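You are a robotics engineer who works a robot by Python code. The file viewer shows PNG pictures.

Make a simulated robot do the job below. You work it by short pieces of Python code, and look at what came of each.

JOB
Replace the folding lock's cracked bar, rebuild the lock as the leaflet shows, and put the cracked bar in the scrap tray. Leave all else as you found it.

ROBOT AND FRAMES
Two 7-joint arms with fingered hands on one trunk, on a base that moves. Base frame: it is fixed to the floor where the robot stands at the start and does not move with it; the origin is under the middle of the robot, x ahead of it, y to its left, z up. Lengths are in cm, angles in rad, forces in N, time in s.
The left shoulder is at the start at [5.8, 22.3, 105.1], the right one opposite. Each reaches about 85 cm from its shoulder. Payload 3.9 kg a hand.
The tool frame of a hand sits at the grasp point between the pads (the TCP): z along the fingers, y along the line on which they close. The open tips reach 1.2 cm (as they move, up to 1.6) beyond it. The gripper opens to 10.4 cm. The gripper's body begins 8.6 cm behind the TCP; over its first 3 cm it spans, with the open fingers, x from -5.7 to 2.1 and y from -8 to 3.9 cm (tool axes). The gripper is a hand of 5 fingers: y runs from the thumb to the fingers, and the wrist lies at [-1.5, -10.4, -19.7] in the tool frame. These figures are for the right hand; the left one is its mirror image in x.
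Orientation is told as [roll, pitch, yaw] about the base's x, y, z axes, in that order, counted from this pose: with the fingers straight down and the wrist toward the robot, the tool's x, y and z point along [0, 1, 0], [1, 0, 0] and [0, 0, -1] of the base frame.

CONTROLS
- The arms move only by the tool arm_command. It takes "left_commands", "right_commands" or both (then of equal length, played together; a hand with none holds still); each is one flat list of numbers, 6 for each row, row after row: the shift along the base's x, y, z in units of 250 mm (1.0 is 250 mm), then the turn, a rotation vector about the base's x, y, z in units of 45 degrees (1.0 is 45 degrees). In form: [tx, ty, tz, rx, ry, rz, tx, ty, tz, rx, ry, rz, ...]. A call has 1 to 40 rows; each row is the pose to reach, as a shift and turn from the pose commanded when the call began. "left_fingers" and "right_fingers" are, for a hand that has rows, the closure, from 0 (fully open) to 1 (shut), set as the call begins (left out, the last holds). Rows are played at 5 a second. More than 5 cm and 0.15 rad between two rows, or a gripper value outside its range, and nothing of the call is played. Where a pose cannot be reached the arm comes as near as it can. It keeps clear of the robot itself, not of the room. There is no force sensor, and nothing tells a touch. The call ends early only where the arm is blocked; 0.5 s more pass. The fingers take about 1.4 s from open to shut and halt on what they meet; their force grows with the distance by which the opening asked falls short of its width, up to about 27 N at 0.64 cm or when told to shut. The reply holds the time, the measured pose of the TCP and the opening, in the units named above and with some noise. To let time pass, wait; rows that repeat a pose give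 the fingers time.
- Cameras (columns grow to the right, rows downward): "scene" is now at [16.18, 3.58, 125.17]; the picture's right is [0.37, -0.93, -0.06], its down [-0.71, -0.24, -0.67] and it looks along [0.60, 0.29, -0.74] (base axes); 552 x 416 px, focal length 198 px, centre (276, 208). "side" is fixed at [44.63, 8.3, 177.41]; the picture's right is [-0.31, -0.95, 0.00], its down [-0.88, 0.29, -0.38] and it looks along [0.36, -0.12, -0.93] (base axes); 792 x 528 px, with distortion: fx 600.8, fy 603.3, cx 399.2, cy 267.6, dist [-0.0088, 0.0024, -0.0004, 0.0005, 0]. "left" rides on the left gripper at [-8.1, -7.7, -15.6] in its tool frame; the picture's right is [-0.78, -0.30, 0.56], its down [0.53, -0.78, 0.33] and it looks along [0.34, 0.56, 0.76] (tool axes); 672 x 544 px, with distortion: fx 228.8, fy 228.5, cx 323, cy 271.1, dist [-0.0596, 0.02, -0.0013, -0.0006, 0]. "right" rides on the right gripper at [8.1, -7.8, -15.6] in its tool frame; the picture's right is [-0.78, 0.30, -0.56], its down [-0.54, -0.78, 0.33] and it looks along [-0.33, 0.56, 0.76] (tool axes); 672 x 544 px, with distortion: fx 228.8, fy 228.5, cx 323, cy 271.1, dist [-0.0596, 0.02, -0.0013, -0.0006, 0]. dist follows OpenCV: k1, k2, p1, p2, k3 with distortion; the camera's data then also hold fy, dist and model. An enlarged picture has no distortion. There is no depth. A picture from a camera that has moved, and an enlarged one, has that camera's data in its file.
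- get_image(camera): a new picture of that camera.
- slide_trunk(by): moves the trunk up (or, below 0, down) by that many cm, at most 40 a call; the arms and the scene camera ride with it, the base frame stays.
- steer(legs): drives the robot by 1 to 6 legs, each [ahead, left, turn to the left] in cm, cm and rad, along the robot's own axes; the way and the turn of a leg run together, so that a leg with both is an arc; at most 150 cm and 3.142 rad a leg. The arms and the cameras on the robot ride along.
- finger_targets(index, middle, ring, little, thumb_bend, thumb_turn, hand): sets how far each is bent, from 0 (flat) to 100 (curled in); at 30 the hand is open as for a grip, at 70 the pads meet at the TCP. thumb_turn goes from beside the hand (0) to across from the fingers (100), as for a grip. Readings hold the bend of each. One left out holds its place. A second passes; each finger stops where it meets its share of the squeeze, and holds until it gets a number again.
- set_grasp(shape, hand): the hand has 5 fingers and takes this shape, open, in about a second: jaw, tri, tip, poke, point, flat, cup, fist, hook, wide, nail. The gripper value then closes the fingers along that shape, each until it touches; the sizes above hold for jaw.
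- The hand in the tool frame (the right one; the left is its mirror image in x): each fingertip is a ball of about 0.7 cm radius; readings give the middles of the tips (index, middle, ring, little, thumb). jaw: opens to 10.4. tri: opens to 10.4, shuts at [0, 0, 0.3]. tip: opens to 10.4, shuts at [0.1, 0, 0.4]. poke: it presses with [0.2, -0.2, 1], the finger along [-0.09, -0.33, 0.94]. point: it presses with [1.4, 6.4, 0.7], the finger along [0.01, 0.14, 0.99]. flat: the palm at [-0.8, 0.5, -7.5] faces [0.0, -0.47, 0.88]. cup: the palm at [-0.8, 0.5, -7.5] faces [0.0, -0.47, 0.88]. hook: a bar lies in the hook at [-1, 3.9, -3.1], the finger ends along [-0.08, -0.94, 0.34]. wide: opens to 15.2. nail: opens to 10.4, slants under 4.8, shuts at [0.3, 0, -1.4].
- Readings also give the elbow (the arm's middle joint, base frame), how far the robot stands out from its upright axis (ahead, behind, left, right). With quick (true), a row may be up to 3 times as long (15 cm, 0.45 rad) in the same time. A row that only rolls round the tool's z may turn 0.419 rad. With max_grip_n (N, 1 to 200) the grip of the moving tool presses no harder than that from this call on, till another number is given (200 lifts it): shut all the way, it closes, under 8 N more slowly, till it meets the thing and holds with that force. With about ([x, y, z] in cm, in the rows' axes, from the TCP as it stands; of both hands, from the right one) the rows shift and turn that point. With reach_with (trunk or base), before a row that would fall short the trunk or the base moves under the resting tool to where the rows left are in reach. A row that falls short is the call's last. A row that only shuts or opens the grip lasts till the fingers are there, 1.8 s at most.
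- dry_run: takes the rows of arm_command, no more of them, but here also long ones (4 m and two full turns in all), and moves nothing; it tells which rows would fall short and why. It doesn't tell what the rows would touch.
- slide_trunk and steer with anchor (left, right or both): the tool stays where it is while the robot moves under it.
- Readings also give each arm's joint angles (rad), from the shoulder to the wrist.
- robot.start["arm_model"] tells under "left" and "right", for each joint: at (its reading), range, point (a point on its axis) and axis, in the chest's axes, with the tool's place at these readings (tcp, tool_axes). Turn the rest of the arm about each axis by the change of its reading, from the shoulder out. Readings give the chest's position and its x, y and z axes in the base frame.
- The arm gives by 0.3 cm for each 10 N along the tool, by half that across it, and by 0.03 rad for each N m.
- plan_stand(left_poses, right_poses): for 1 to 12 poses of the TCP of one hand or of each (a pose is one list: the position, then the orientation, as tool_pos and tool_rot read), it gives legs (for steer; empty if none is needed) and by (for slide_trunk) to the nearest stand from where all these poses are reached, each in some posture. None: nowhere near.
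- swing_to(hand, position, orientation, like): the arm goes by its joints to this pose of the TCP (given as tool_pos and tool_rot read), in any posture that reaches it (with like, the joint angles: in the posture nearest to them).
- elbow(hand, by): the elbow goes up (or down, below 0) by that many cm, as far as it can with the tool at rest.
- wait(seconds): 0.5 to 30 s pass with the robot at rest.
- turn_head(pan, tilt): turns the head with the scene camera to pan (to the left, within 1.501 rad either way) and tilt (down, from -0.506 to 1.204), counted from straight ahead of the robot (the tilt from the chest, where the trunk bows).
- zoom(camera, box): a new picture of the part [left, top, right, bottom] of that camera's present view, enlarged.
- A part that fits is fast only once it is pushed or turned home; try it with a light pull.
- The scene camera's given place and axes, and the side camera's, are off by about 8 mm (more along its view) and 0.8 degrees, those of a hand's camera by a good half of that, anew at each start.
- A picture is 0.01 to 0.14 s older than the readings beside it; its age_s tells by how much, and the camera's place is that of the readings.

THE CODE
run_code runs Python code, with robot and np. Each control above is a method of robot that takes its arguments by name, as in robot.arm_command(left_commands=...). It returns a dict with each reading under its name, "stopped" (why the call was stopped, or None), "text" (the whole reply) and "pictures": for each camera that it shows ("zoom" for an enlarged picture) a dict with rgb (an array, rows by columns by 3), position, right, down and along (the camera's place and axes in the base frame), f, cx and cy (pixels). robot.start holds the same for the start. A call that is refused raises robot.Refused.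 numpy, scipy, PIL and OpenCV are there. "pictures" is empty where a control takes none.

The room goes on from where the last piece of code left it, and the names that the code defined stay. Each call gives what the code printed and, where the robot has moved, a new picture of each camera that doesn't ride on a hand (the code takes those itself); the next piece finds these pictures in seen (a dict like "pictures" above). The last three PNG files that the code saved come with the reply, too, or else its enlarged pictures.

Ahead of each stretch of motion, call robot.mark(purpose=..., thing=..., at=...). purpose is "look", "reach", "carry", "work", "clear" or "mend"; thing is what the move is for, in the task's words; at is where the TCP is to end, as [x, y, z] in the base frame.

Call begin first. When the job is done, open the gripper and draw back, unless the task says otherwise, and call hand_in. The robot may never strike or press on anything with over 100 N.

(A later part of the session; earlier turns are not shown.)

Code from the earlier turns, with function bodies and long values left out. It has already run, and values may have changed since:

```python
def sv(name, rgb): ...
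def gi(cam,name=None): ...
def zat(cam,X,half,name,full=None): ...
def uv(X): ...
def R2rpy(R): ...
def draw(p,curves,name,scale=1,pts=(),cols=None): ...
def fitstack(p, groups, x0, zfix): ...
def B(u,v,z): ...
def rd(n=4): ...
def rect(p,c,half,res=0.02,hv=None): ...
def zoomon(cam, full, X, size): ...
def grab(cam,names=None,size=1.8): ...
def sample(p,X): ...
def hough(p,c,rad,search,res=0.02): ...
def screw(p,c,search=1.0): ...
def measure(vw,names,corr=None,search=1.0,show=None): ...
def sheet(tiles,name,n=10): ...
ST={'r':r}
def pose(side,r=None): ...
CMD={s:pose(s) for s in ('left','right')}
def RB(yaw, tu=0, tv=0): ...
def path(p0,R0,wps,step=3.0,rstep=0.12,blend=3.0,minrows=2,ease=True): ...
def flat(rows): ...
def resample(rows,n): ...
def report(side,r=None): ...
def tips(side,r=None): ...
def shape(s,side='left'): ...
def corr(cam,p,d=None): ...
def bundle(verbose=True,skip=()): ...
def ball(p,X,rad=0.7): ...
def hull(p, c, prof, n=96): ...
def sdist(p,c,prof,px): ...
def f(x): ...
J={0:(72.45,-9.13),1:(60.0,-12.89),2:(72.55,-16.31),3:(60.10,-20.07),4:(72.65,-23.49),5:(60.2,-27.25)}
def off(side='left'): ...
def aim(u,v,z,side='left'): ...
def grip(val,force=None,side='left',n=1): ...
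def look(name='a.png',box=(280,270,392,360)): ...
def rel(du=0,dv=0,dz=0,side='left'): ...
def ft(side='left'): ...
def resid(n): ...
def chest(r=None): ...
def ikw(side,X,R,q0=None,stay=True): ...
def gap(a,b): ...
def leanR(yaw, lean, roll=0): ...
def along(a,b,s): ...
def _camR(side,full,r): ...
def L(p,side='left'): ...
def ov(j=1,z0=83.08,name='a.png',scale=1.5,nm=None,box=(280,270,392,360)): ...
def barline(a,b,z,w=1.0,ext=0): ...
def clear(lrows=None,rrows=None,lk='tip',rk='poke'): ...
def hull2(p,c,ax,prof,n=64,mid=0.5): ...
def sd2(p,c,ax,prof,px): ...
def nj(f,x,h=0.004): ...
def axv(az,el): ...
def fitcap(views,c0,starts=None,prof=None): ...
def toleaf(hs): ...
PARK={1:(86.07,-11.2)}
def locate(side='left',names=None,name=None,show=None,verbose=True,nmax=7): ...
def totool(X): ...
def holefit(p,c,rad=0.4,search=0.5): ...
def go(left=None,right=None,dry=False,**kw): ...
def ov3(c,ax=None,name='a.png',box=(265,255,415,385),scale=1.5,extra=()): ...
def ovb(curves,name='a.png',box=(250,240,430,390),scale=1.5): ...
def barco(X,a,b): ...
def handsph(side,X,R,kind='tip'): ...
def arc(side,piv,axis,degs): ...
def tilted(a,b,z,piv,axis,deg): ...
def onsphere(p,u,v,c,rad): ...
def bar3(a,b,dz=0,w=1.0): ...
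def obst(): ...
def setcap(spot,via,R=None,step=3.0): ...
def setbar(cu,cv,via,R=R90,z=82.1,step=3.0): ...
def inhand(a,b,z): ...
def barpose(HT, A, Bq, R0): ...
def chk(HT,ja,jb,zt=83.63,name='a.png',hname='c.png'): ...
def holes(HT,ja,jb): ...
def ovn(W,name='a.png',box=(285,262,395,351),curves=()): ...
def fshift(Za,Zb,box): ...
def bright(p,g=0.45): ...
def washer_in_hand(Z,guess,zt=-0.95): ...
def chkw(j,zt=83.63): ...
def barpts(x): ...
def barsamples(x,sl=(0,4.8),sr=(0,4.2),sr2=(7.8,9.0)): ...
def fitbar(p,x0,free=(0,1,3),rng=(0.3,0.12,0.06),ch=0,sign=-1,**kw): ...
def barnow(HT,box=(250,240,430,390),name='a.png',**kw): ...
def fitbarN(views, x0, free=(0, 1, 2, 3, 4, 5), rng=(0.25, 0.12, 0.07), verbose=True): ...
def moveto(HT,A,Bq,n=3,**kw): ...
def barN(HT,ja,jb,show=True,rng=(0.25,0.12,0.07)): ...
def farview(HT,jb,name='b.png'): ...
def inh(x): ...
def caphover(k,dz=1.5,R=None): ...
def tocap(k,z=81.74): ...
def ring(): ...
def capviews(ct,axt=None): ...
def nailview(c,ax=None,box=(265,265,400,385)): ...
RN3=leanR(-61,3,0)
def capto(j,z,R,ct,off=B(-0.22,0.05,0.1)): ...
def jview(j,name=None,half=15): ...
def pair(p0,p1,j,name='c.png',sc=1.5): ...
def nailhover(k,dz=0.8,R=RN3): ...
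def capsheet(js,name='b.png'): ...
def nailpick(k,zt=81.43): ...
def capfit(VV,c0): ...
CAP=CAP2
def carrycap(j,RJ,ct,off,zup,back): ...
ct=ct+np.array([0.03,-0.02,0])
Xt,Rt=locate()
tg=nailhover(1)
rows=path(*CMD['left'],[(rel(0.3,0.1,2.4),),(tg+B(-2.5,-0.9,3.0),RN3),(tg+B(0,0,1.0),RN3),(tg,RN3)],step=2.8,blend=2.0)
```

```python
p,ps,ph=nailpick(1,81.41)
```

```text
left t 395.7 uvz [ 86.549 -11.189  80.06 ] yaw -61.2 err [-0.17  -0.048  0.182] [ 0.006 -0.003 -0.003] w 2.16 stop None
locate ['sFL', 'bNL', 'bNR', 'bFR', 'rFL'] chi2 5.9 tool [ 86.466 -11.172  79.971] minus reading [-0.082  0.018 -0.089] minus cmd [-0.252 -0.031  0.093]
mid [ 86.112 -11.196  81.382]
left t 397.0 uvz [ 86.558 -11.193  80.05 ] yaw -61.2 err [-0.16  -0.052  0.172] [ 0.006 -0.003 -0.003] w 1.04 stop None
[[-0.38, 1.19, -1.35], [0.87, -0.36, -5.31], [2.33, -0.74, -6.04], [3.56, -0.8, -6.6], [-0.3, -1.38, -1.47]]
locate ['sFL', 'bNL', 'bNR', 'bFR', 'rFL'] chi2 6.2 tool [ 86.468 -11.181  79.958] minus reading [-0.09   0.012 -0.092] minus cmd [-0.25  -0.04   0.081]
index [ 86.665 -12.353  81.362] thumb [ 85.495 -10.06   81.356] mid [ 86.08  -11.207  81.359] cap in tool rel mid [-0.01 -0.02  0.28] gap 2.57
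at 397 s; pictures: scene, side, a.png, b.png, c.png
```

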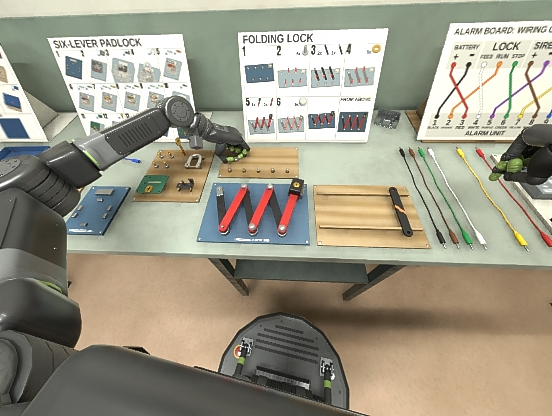

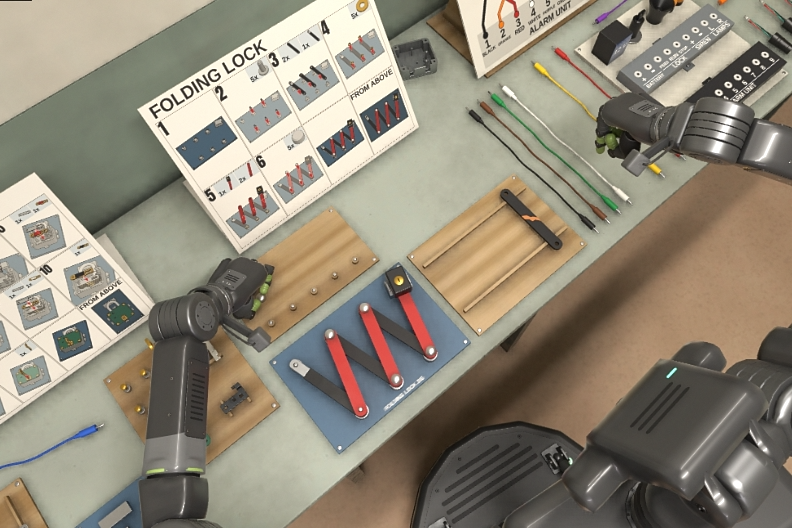

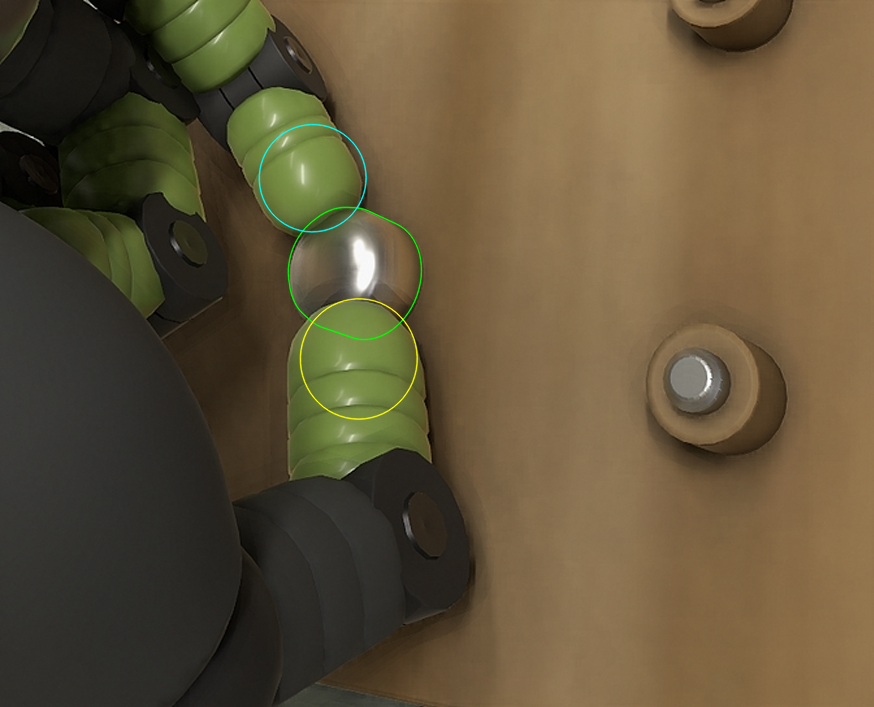

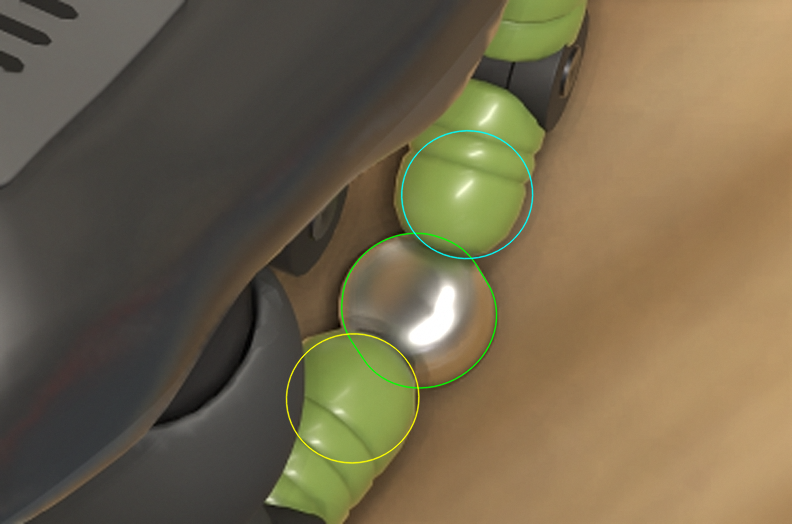

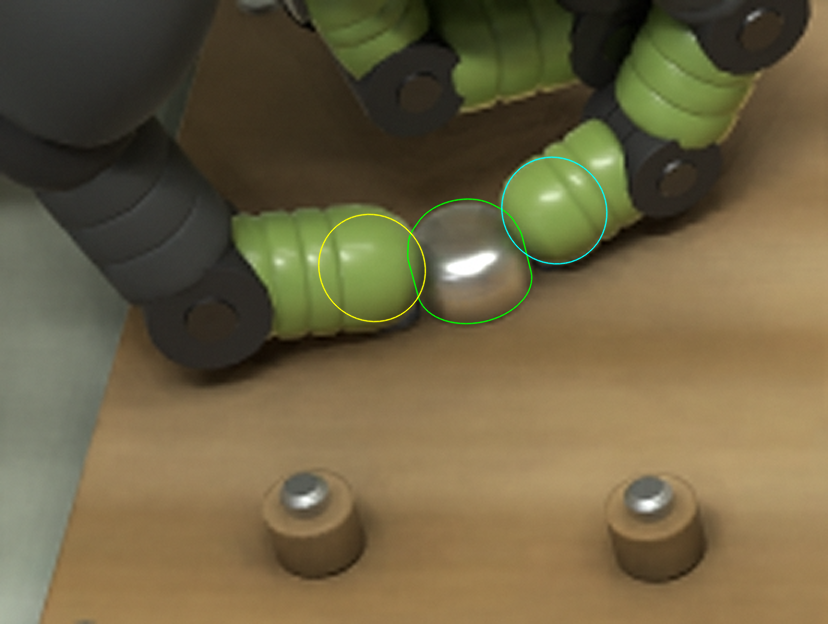

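```python
ct=np.array([-0.33,-0.12,-0.94])
p,ps,ph=carrycap(1,leanR(-90,3,0),ct,B(-0.2,0.0,0.12),3.7,2.0)
```

```text
left t 400.5 uvz [ 60.344 -13.042  83.67 ] yaw -90.1 err [-0.186  0.017  0.222] [ 0.006 -0.004 -0.001] w 0.97 stop None
locate ['sNL', 'sFL', 'bNL', 'sNR'] chi2 1.2 tool [ 60.352 -12.957  83.594] minus reading [ 0.008  0.085 -0.076] minus cmd [-0.178  0.102  0.146]
[ 60.016 -12.791  84.525] (60.0, -12.89)
[[-0.22, 1.09, -1.4], [0.93, -0.27, -5.69], [2.5, -0.54, -6.41], [3.74, -0.58, -6.93], [-0.3, -1.38, -1.47]]
locate ['sNL', 'sFL', 'bNL', 'sNR', 'rNL', 'bFL'] chi2 1.8 tool [ 60.355 -12.958  83.586] minus reading [ 0.01   0.083 -0.084] minus cmd [-0.175  0.101  0.138]
index [ 60.122 -13.98   85.035] thumb [ 60.047 -11.509  84.986] mid [ 60.085 -12.744  85.01 ] cap in tool rel mid [-0.07  0.02  0.49] gap 2.47
at 401 s; pictures: scene, side, a.png, b.png, c.png
```

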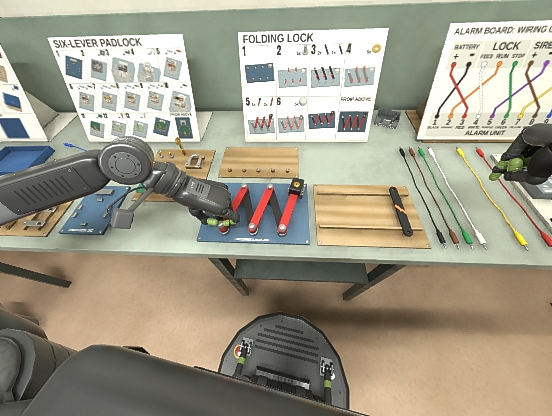

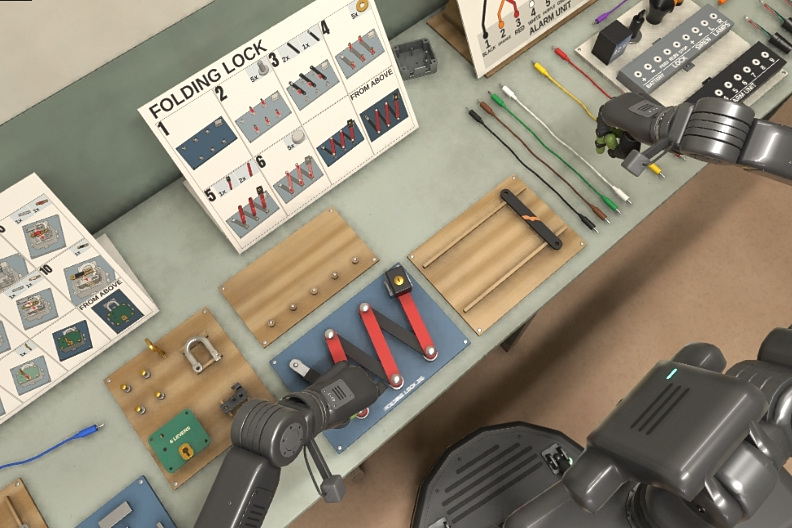

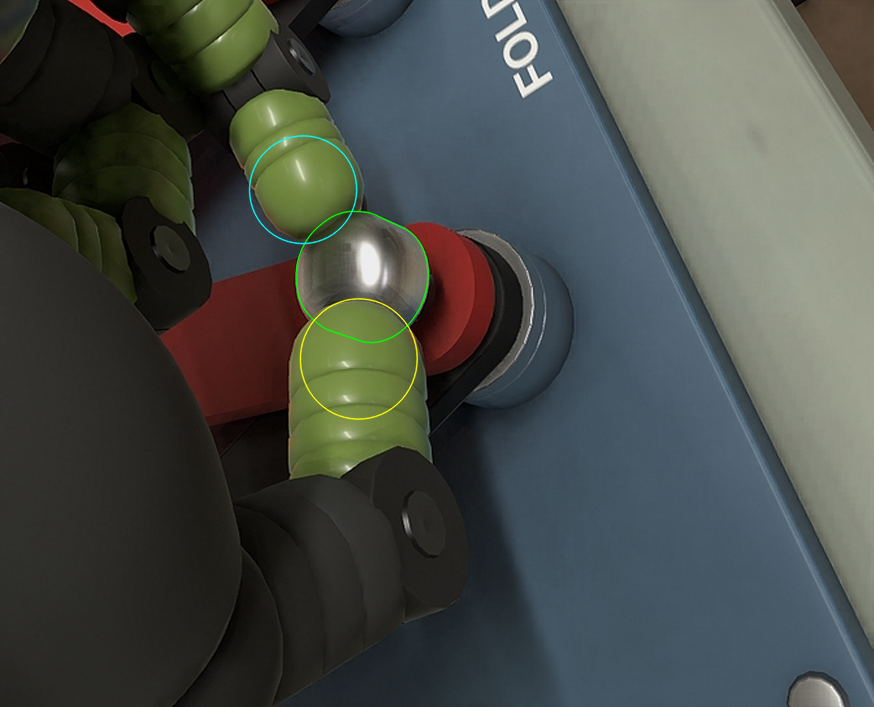

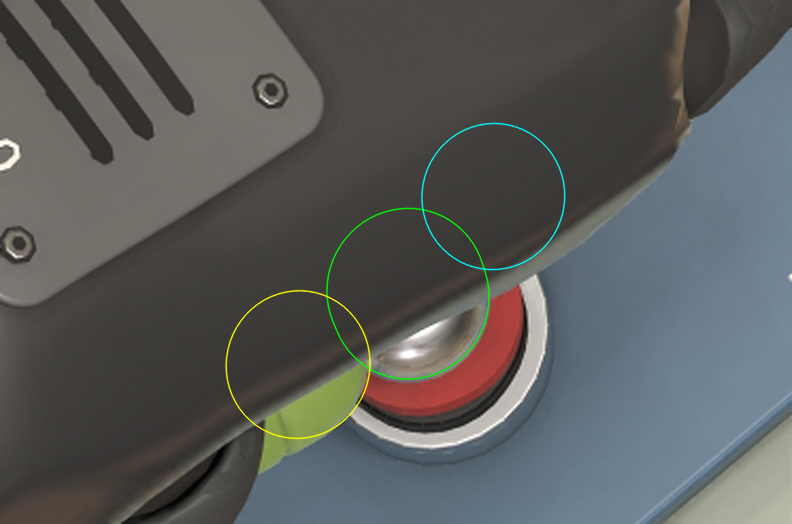

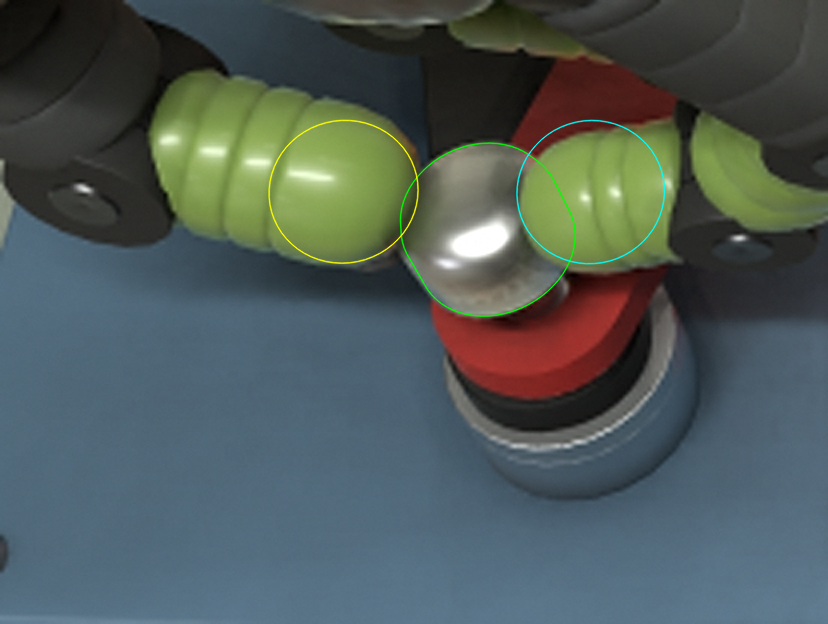

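```python
go(left=[(rel(0.0,-0.07,-0.25),),(rel(0.0,-0.07,-0.88),)],minrows=4,blend=0.1)
Xt,Rt=locate(); p,ps,ph=nailview(Xt+Rt@ct); print(uv(Xt+Rt@ct),J[1]); print(ST['r']['left_fingertips'])
```

```text
left t 401.6 uvz [ 60.4   -13.149  82.81 ] yaw -90.1 err [-0.13  -0.02   0.242] [ 0.004 -0.005 -0.001] w 0.97 stop None
locate ['sNL', 'sFL', 'bNL', 'sNR', 'rNL', 'bFL'] chi2 4.6 tool [ 60.28  -13.092  82.743] minus reading [-0.12   0.057 -0.067] minus cmd [-0.25   0.037  0.176]
locate ['sNL', 'sFL', 'bNL', 'sNR', 'rNL', 'bFL'] chi2 4.9 tool [ 60.281 -13.092  82.745] minus reading [-0.119  0.056 -0.065] minus cmd [-0.249  0.037  0.177]
index [ 60.049 -14.112  84.195] thumb [ 60.082 -11.634  84.104] mid [ 60.066 -12.873  84.149] cap in tool rel mid [-0.13  0.03  0.48] gap 2.48
[ 59.943 -12.926  83.674] (60.0, -12.89)
[[-0.22, 1.09, -1.4], [0.93, -0.27, -5.69], [2.5, -0.54, -6.41], [3.74, -0.58, -6.93], [-0.19, -1.39, -1.43]]
at 402 s; pictures: scene, side, a.png, b.png, c.png
```

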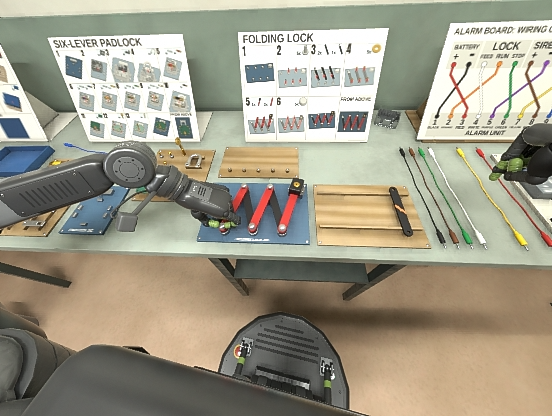

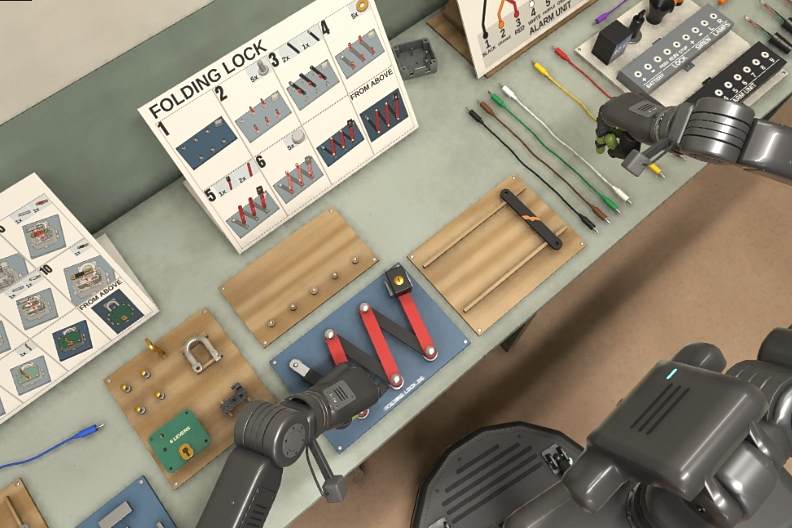

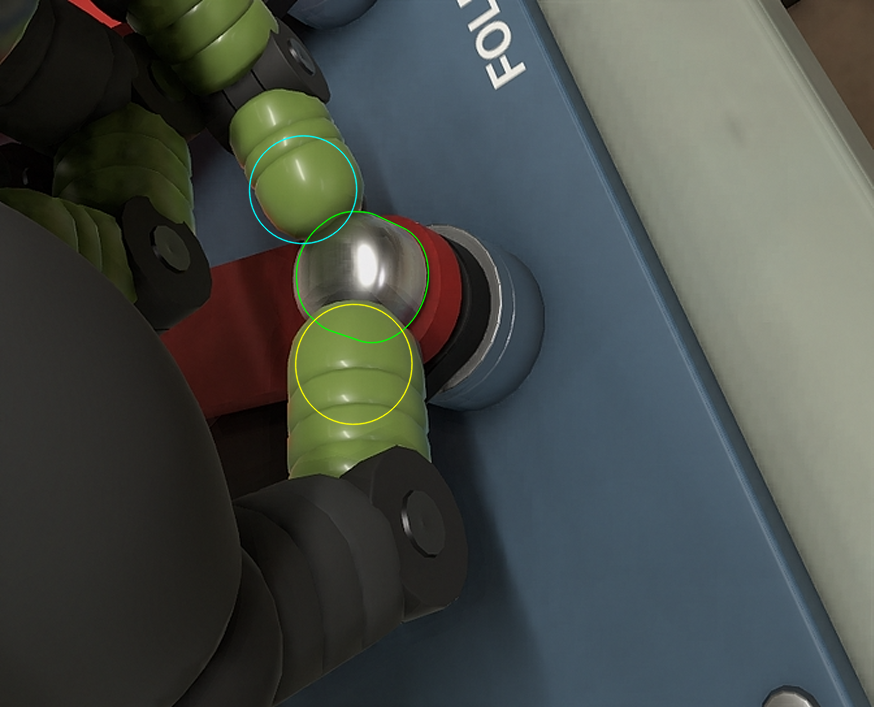

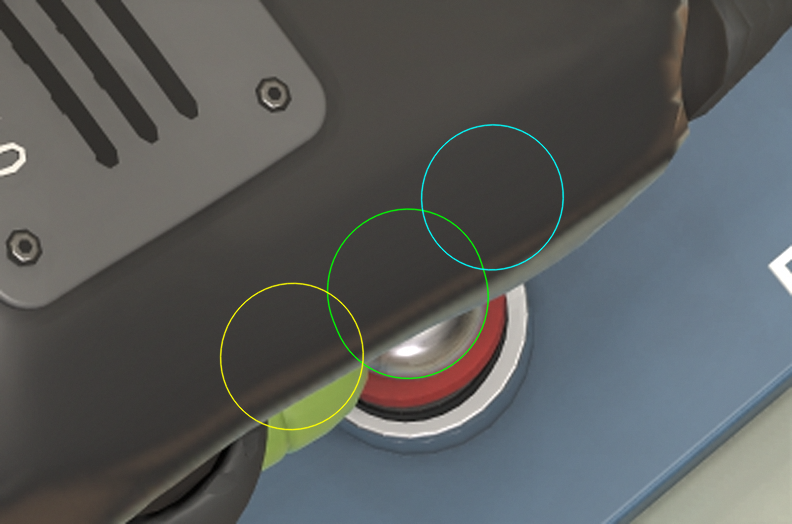

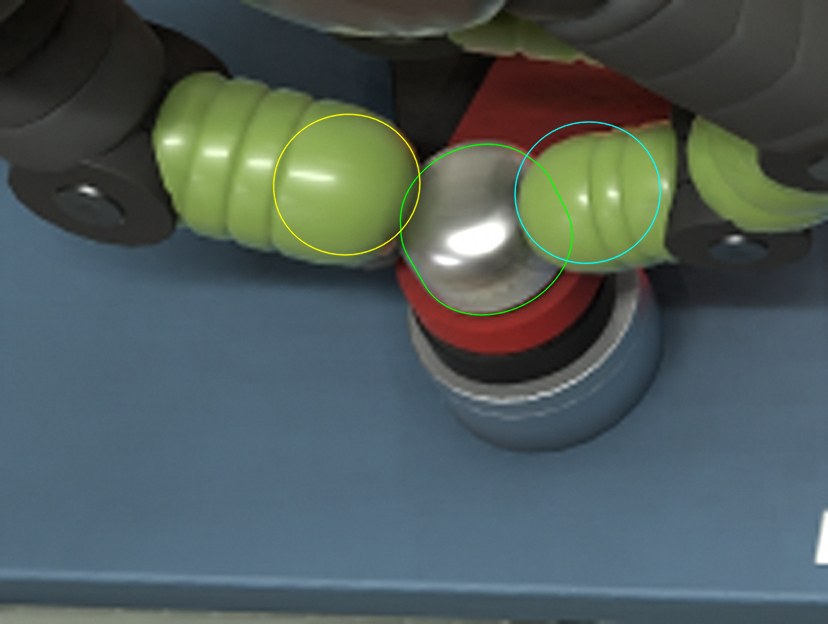

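```python
robot.mark(purpose='clear',thing='cap 1',at=[float(v) for v in rel(0,0,3.5)])
go(left=[(rel(0.04,0.02,-0.03),)],minrows=1,lf=0.79)
IX=np.array([-0.87,1.97,0.40]); RP=leanR(-100,1,0); OFFJ=B(-0.22,0.03,0.12)
def presspose(j,z,R): return B(*J[j],z)-R@IX-OFFJ     # z: height of the index ball's centre
tg=presspose(1,86.0,RP); print(uv(tg))
robot.mark(purpose='reach',thing='cap 1, to press it home',at=[float(v) for v in presspose(1,84.8,RP)])
go(left=[(rel(0,0,1.8),),(tg,RP)],step=2.2,blend=1.0)
shape('tri')
go(left=[(presspose(1,85.3,RP),)],minrows=4,lf=0.755,grip=200)
def pressview(j):
    Xt,Rt=locate(); tp=np.array(ST['r']['left_fingertips'])@Rt.T+Xt; print('index',uv(tp[0]),'cap',J[j],np.array(ST['r']['left_fingertips'])[[0,1,4]].tolist(),ST['r']['left_bend'])
    c=B(*J[j],83.58); p=L(look('a.png',(285,260,385,345))); ph=corr('scene',zat('scene',c+np.array([0,0,0.5]),15,'c.png',gi('scene')))
    for q,nm,sc in ((p,'a.png',1.3),(ph,'c.png',1.5)): draw(q,[hull2(q,c,[0,0,1],CAP),ball(q,tp[0])],nm,sc)
    return p,ph
p,ph=pressview(1)
```

```text
left t 403.1 uvz [ 60.447 -13.22   82.54 ] yaw -90.1 err [-0.123 -0.111  0.002] [ 0.006 -0.004 -0.001] w 2.16 stop None
[ 61.42  -11.124  86.246]
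left t 404.7 uvz [ 61.18  -11.199  86.43 ] yaw -100.3 err [-0.24  -0.074  0.184] [-0.001 -0.003 -0.005] w 2.15 stop None
[[-0.78, 5.82, 0.3], [0.92, 5.22, 0.36], [2.54, -0.55, -5.6], [3.65, -0.81, -6.22], [-0.09, -5.87, 0.19]] [31.0, 35.0, 95.0, 97.0, 31.0, 97.0] 9.8
left t 406.9 uvz [ 61.148 -11.144  85.66 ] yaw -100.3 err [-0.272 -0.019  0.114] [-0.001 -0.001 -0.005] w 3.13 stop None
locate ['sNL', 'sFL', 'bNL', 'sNR', 'rNL', 'bFL'] chi2 3.5 tool [ 61.204 -11.123  85.697] minus reading [0.056 0.021 0.037] minus cmd [-0.216  0.001  0.152]
index [ 59.915 -13.102  85.373] cap (60.0, -12.89) [[-0.92, 2.17, 0.36], [0.8, 2.2, 0.4], [-0.06, -2.46, 0.24]] [58.0, 58.0, 95.0, 97.0, 58.0, 100.0]
at 407 s; pictures: scene, side, a.png, c.png
```

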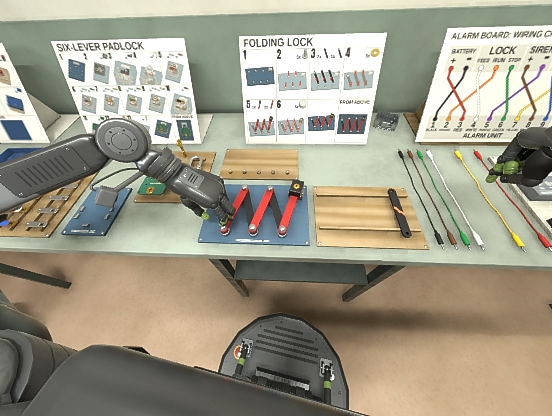

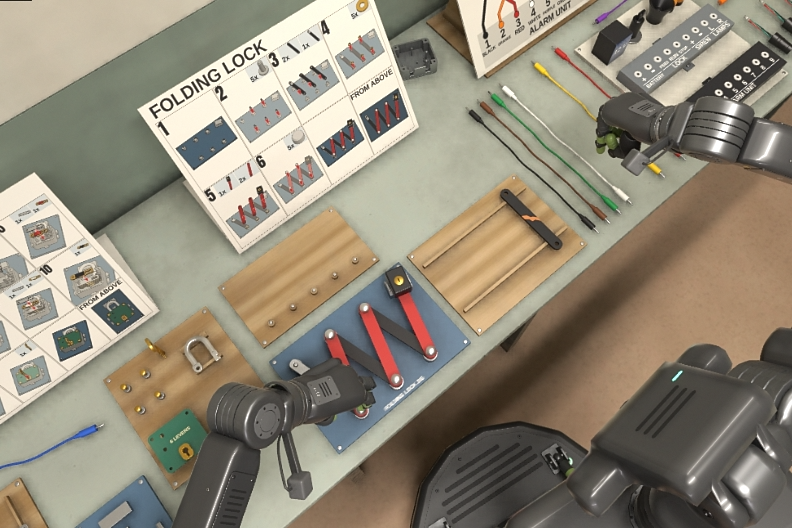

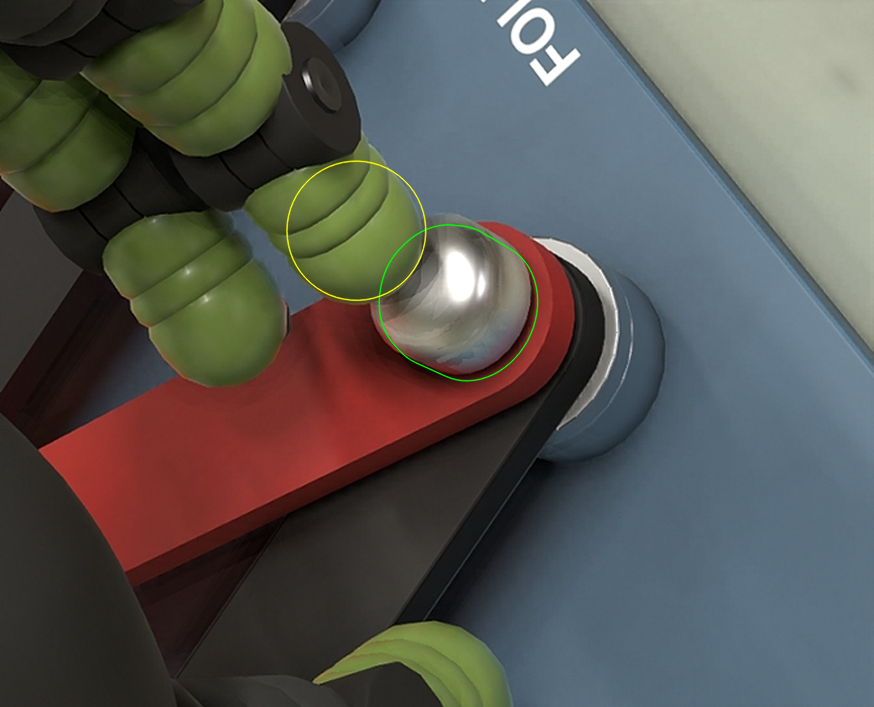

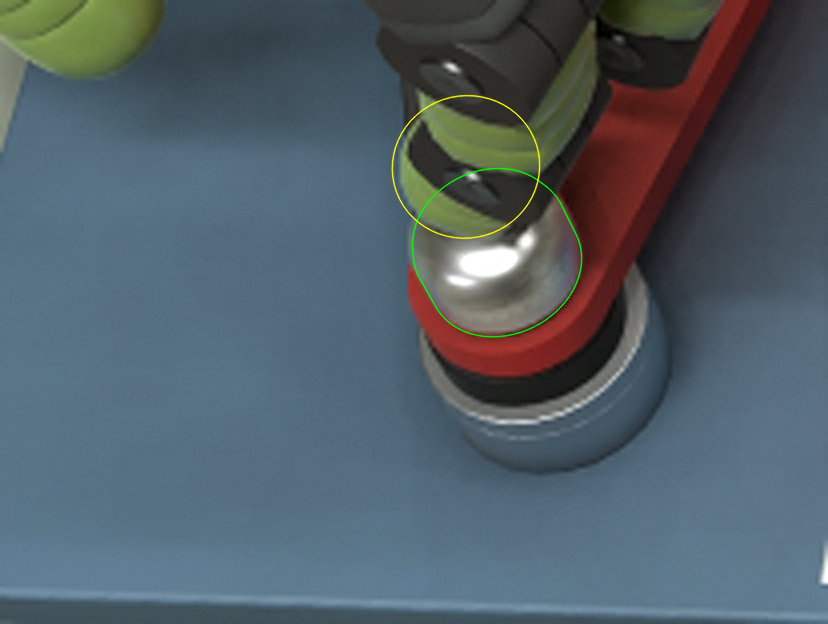

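```python
robot.mark(purpose='work',thing='press cap 1 home',at=[float(v) for v in rel(0.1,0.27,-0.6)])
go(left=[(rel(0.1,0.27,-0.3),),(rel(0.1,0.27,-1.2),)],minrows=4,blend=0.1)
p,ph=pressview(1)
```

```text
left t 408.2 uvz [ 61.554 -11.117  84.92 ] yaw -100.2 err [ 0.034 -0.263  0.574] [-0.006 -0.003 -0.004] w 2.71 stop None
locate ['sNL', 'sFL', 'bNL', 'sNR', 'rNL'] chi2 14.3 tool [ 61.361 -10.982  85.057] minus reading [-0.193  0.135  0.137] minus cmd [-0.159 -0.128  0.711]
index [ 60.154 -12.514  84.713] cap (60.0, -12.89) [[-0.92, 1.71, 0.39], [0.84, 2.02, 0.33], [0.01, -2.04, 0.32]] [63.0, 60.0, 95.0, 96.0, 60.0, 100.0]
at 409 s; pictures: scene, side, a.png, c.png
```

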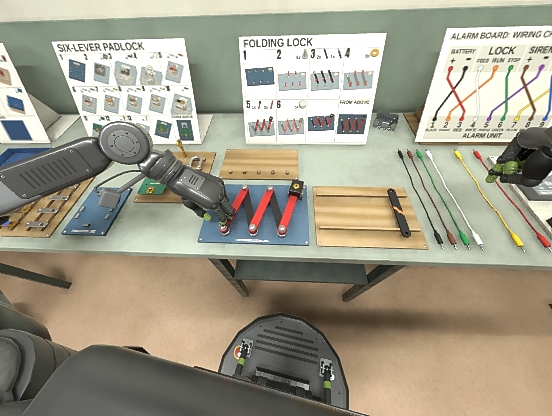

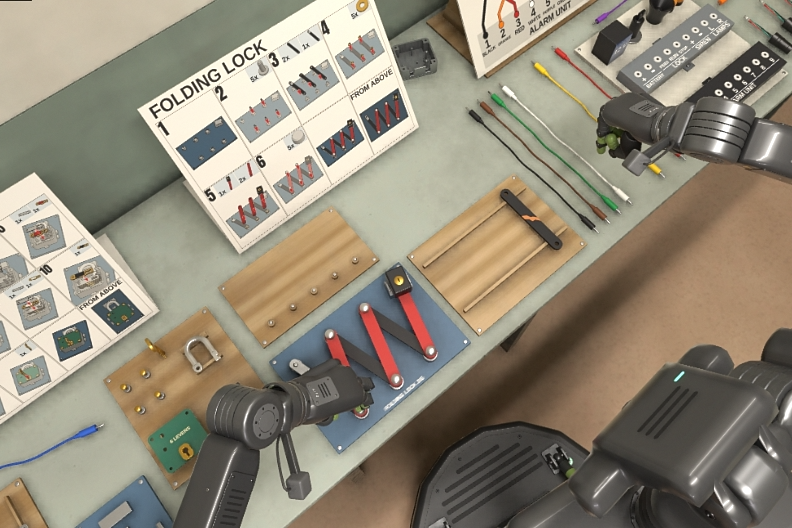

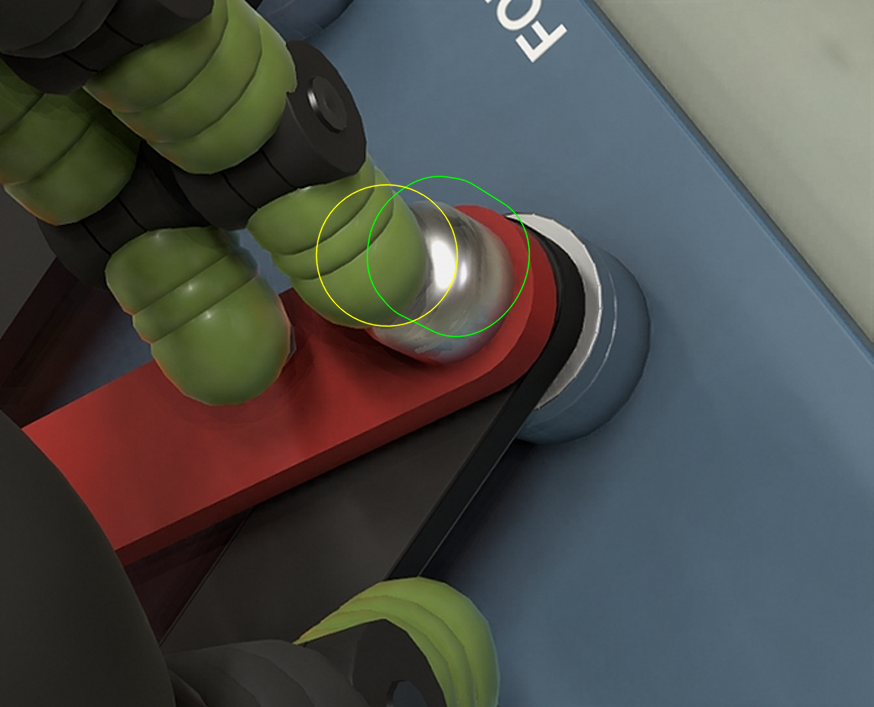

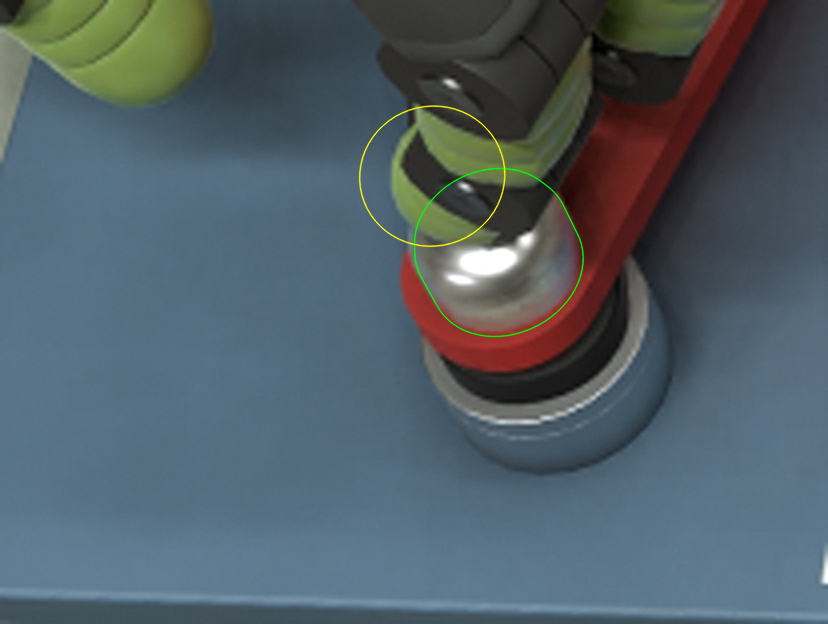

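```python
CT=np.array([0,0.03,0.45])
def grippose(j,R,z=84.08): 
    X=B(*J[j],0)-R@CT; X[2]=z; return X-OFFJ
RG=leanR(-114,1,0); tg=grippose(1,RG)
robot.mark(purpose='work',thing='light pull on cap 1',at=[float(v) for v in tg+np.array([0,0,0.35])])
go(left=[(rel(0,0,1.15),),(tg+[0,0,1.7],RG),(tg,RG)],step=1.3,rstep=0.1,blend=0.6)
Z=ov3(B(*J[1],83.58),box=(285,270,395,365),scale=1.3); ring()
```

```text
left t 410.5 uvz [ 60.141 -12.985  84.09 ] yaw -113.9 err [-0.094 -0.1    0.13 ] [ 0.003 -0.004  0.001] w 2.76 stop None
locate ['sNL', 'sFL', 'sNR', 'rNL'] chi2 0.8 tool [ 60.062 -12.913  84.025] minus reading [-0.079  0.072 -0.065] minus cmd [-0.173 -0.028  0.065]
index [ 58.457 -14.398  83.677] middle [ 60.014 -15.106  83.732] thumb [ 60.894 -11.057  83.671]
tips [[-0.87, 2.0, 0.38], [0.84, 2.02, 0.33], [0.01, -2.04, 0.32]] ring [0.01 0.08] 2.12
at 410 s; pictures: scene, side, a.png
```

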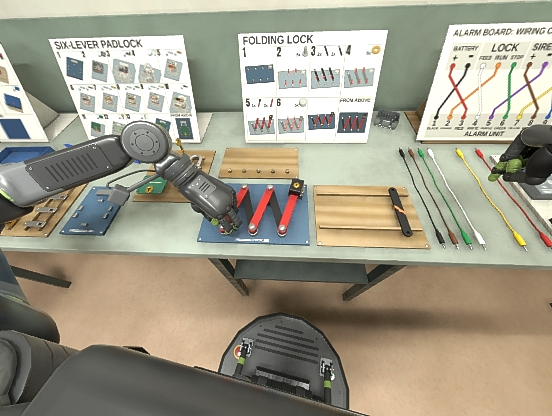

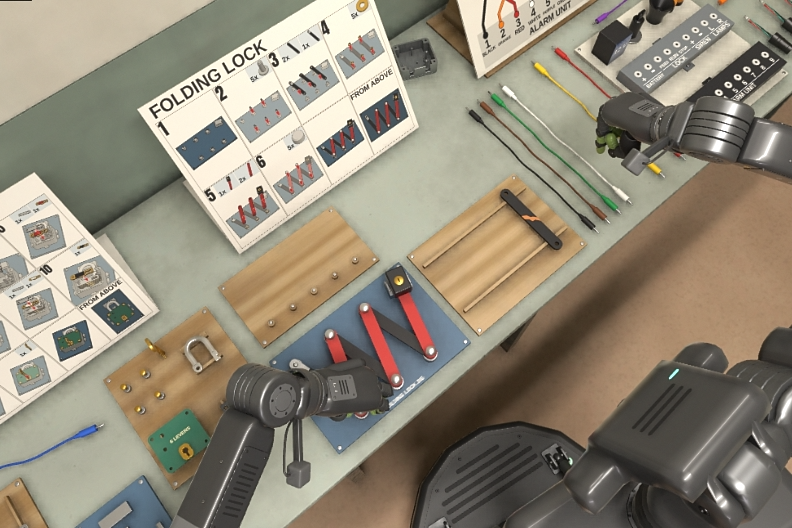

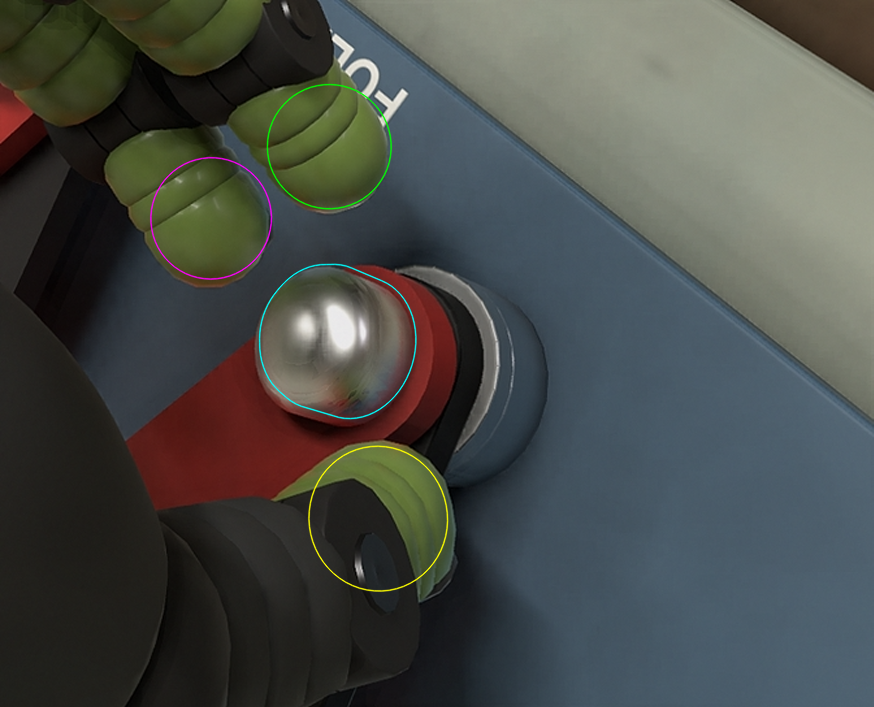

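```python
def pull(j,dz=0.32):
    go(left=[(rel(),)],minrows=1,lf=0.93,grip=3); ring(); X0=locate()[0]; p0=jview(j); h0=L(look('a.png',(295,285,385,360)))
    go(left=[(rel(0,0,dz),)],minrows=2); ring(); X1=locate()[0]; p1=jview(j); h1=L(look('a.png',(295,285,385,360))); print('rise',(X1-X0)[2])
    pair(p0,p1,j); sv('a.png',np.hstack([h0['rgb'],h1['rgb']])); return p0,p1
p0,p1=pull(1)
```

```text
left t 411.8 uvz [ 60.176 -12.977  84.11 ] yaw -113.8 err [-0.059 -0.092  0.15 ] [ 0.001 -0.005  0.003] w 1.26 stop None
tips [[-0.97, 1.24, 0.24], [0.89, 1.15, 0.41], [-0.03, -1.37, 0.31]] ring [-0.09  0.08] 1.45
locate ['sNL', 'sFL', 'sNR', 'rNL'] chi2 0.8 tool [ 60.067 -12.908  84.029] minus reading [-0.11   0.069 -0.081] minus cmd [-0.169 -0.023  0.069]
left t 412.8 uvz [ 60.28  -12.985  84.31 ] yaw -113.8 err [ 0.045 -0.1    0.03 ] [ 0.001 -0.003  0.003] w 0.95 stop None
tips [[-0.89, 1.2, 0.49], [0.86, 1.12, 0.25], [-0.1, -1.23, 0.34]] ring [-0.06  0.13] 1.36
locate ['sNL', 'sFL'] chi2 0.7 tool [ 60.093 -12.822  84.368] minus reading [-0.187  0.163  0.058] minus cmd [-0.142  0.064  0.088]
rise 0.3393772466583016
at 413 s; pictures: scene, side, e.png, c.png, a.png
```

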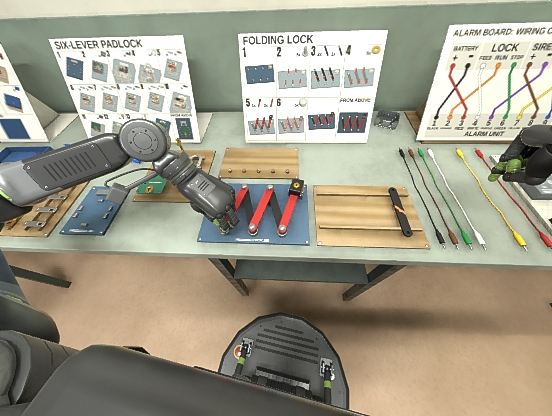

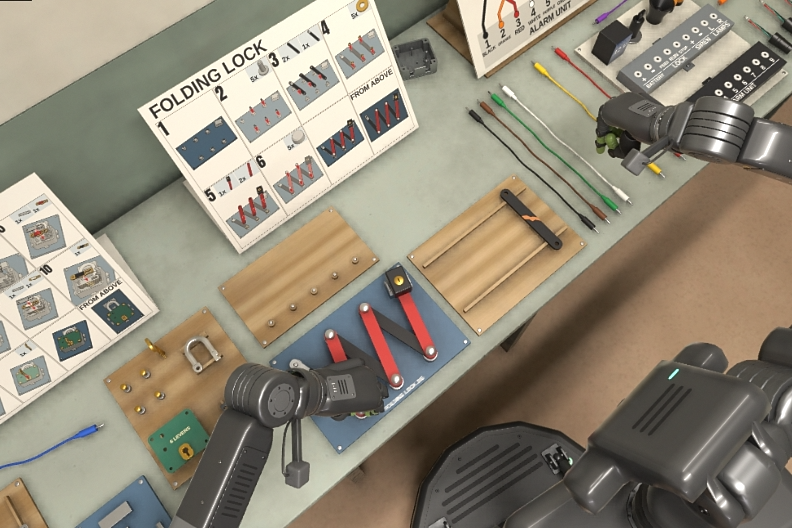

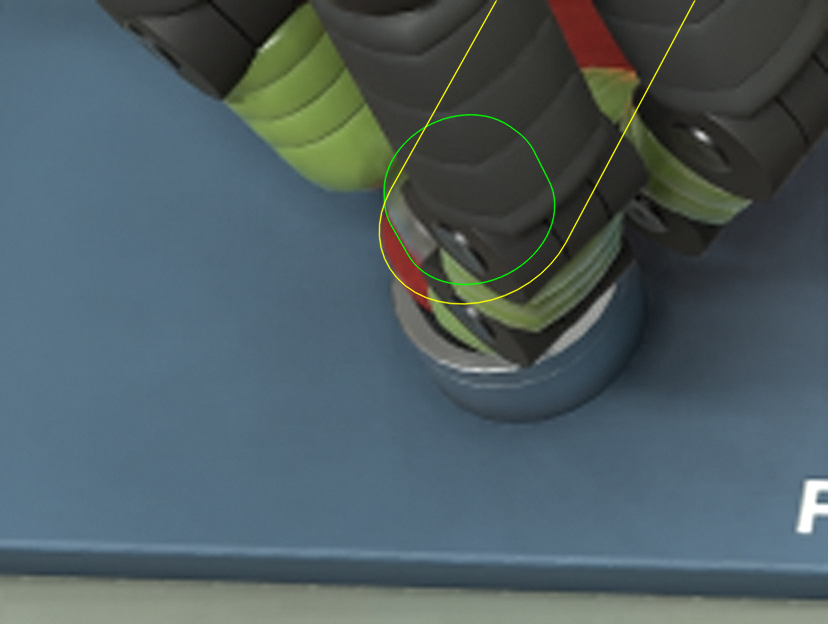

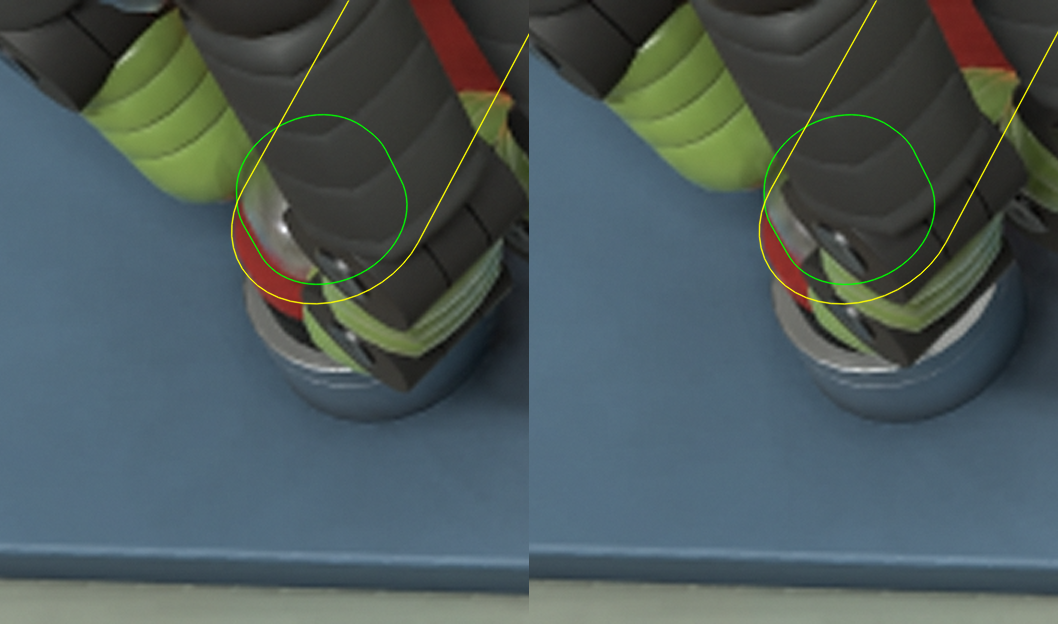

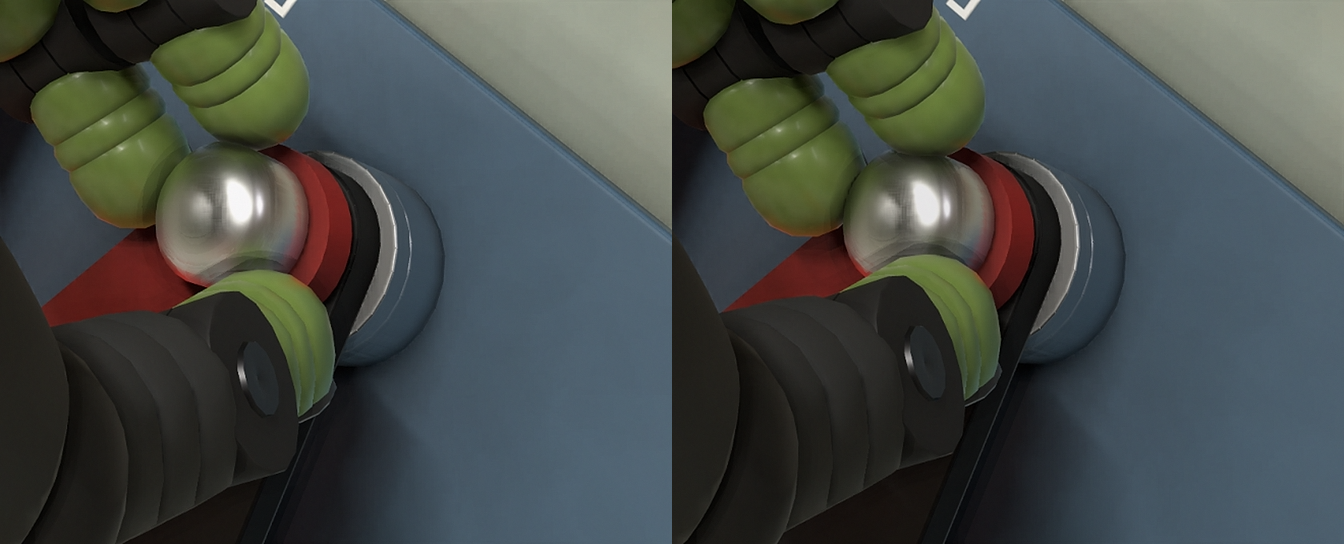

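```python
robot.mark(purpose='clear',thing='cap 1',at=[float(v) for v in rel(0,0,1.5)])
go(left=[(rel(),)],minrows=1,lf=0.755,grip=200)
IX=np.array([-0.88,2.02,0.38]); OFFJ=B(-0.2,0.0,0.12)
tg=presspose(3,85.3,RG)+B(0.05,0,0)
robot.mark(purpose='reach',thing='cap 3, to press it home',at=[float(v) for v in tg-np.array([0,0,0.5])])
go(left=[(rel(0,0,1.9),),(tg+[0,0,0.7],RG),(tg,RG)],step=2.0,blend=1.0)
capsheet([1,2,5],'b.png')
p,ph=pressview(3)
```

```text
left t 414.4 uvz [ 60.249 -12.984  84.34 ] yaw -113.8 err [ 0.013 -0.098  0.06 ] [ 0.001 -0.003  0.003] w 2.38 stop None
left t 416.1 uvz [ 61.742 -18.581  85.66 ] yaw -113.8 err [-0.236 -0.004  0.135] [ 0.001 -0.003  0.003] w 2.38 stop None
locate ['sNL', 'sNR', 'rNL'] chi2 2.7 tool [ 61.77  -18.475  85.756] minus reading [0.028 0.106 0.096] minus cmd [-0.208  0.102  0.232]
index [ 60.096 -19.972  85.392] cap (60.1, -20.07) [[-0.93, 2.04, 0.39], [0.88, 2.01, 0.38], [0.14, -2.0, 0.28]] [60.0, 60.0, 95.0, 96.0, 61.0, 100.0]
at 416 s; pictures: scene, side, b.png, a.png, c.png
```

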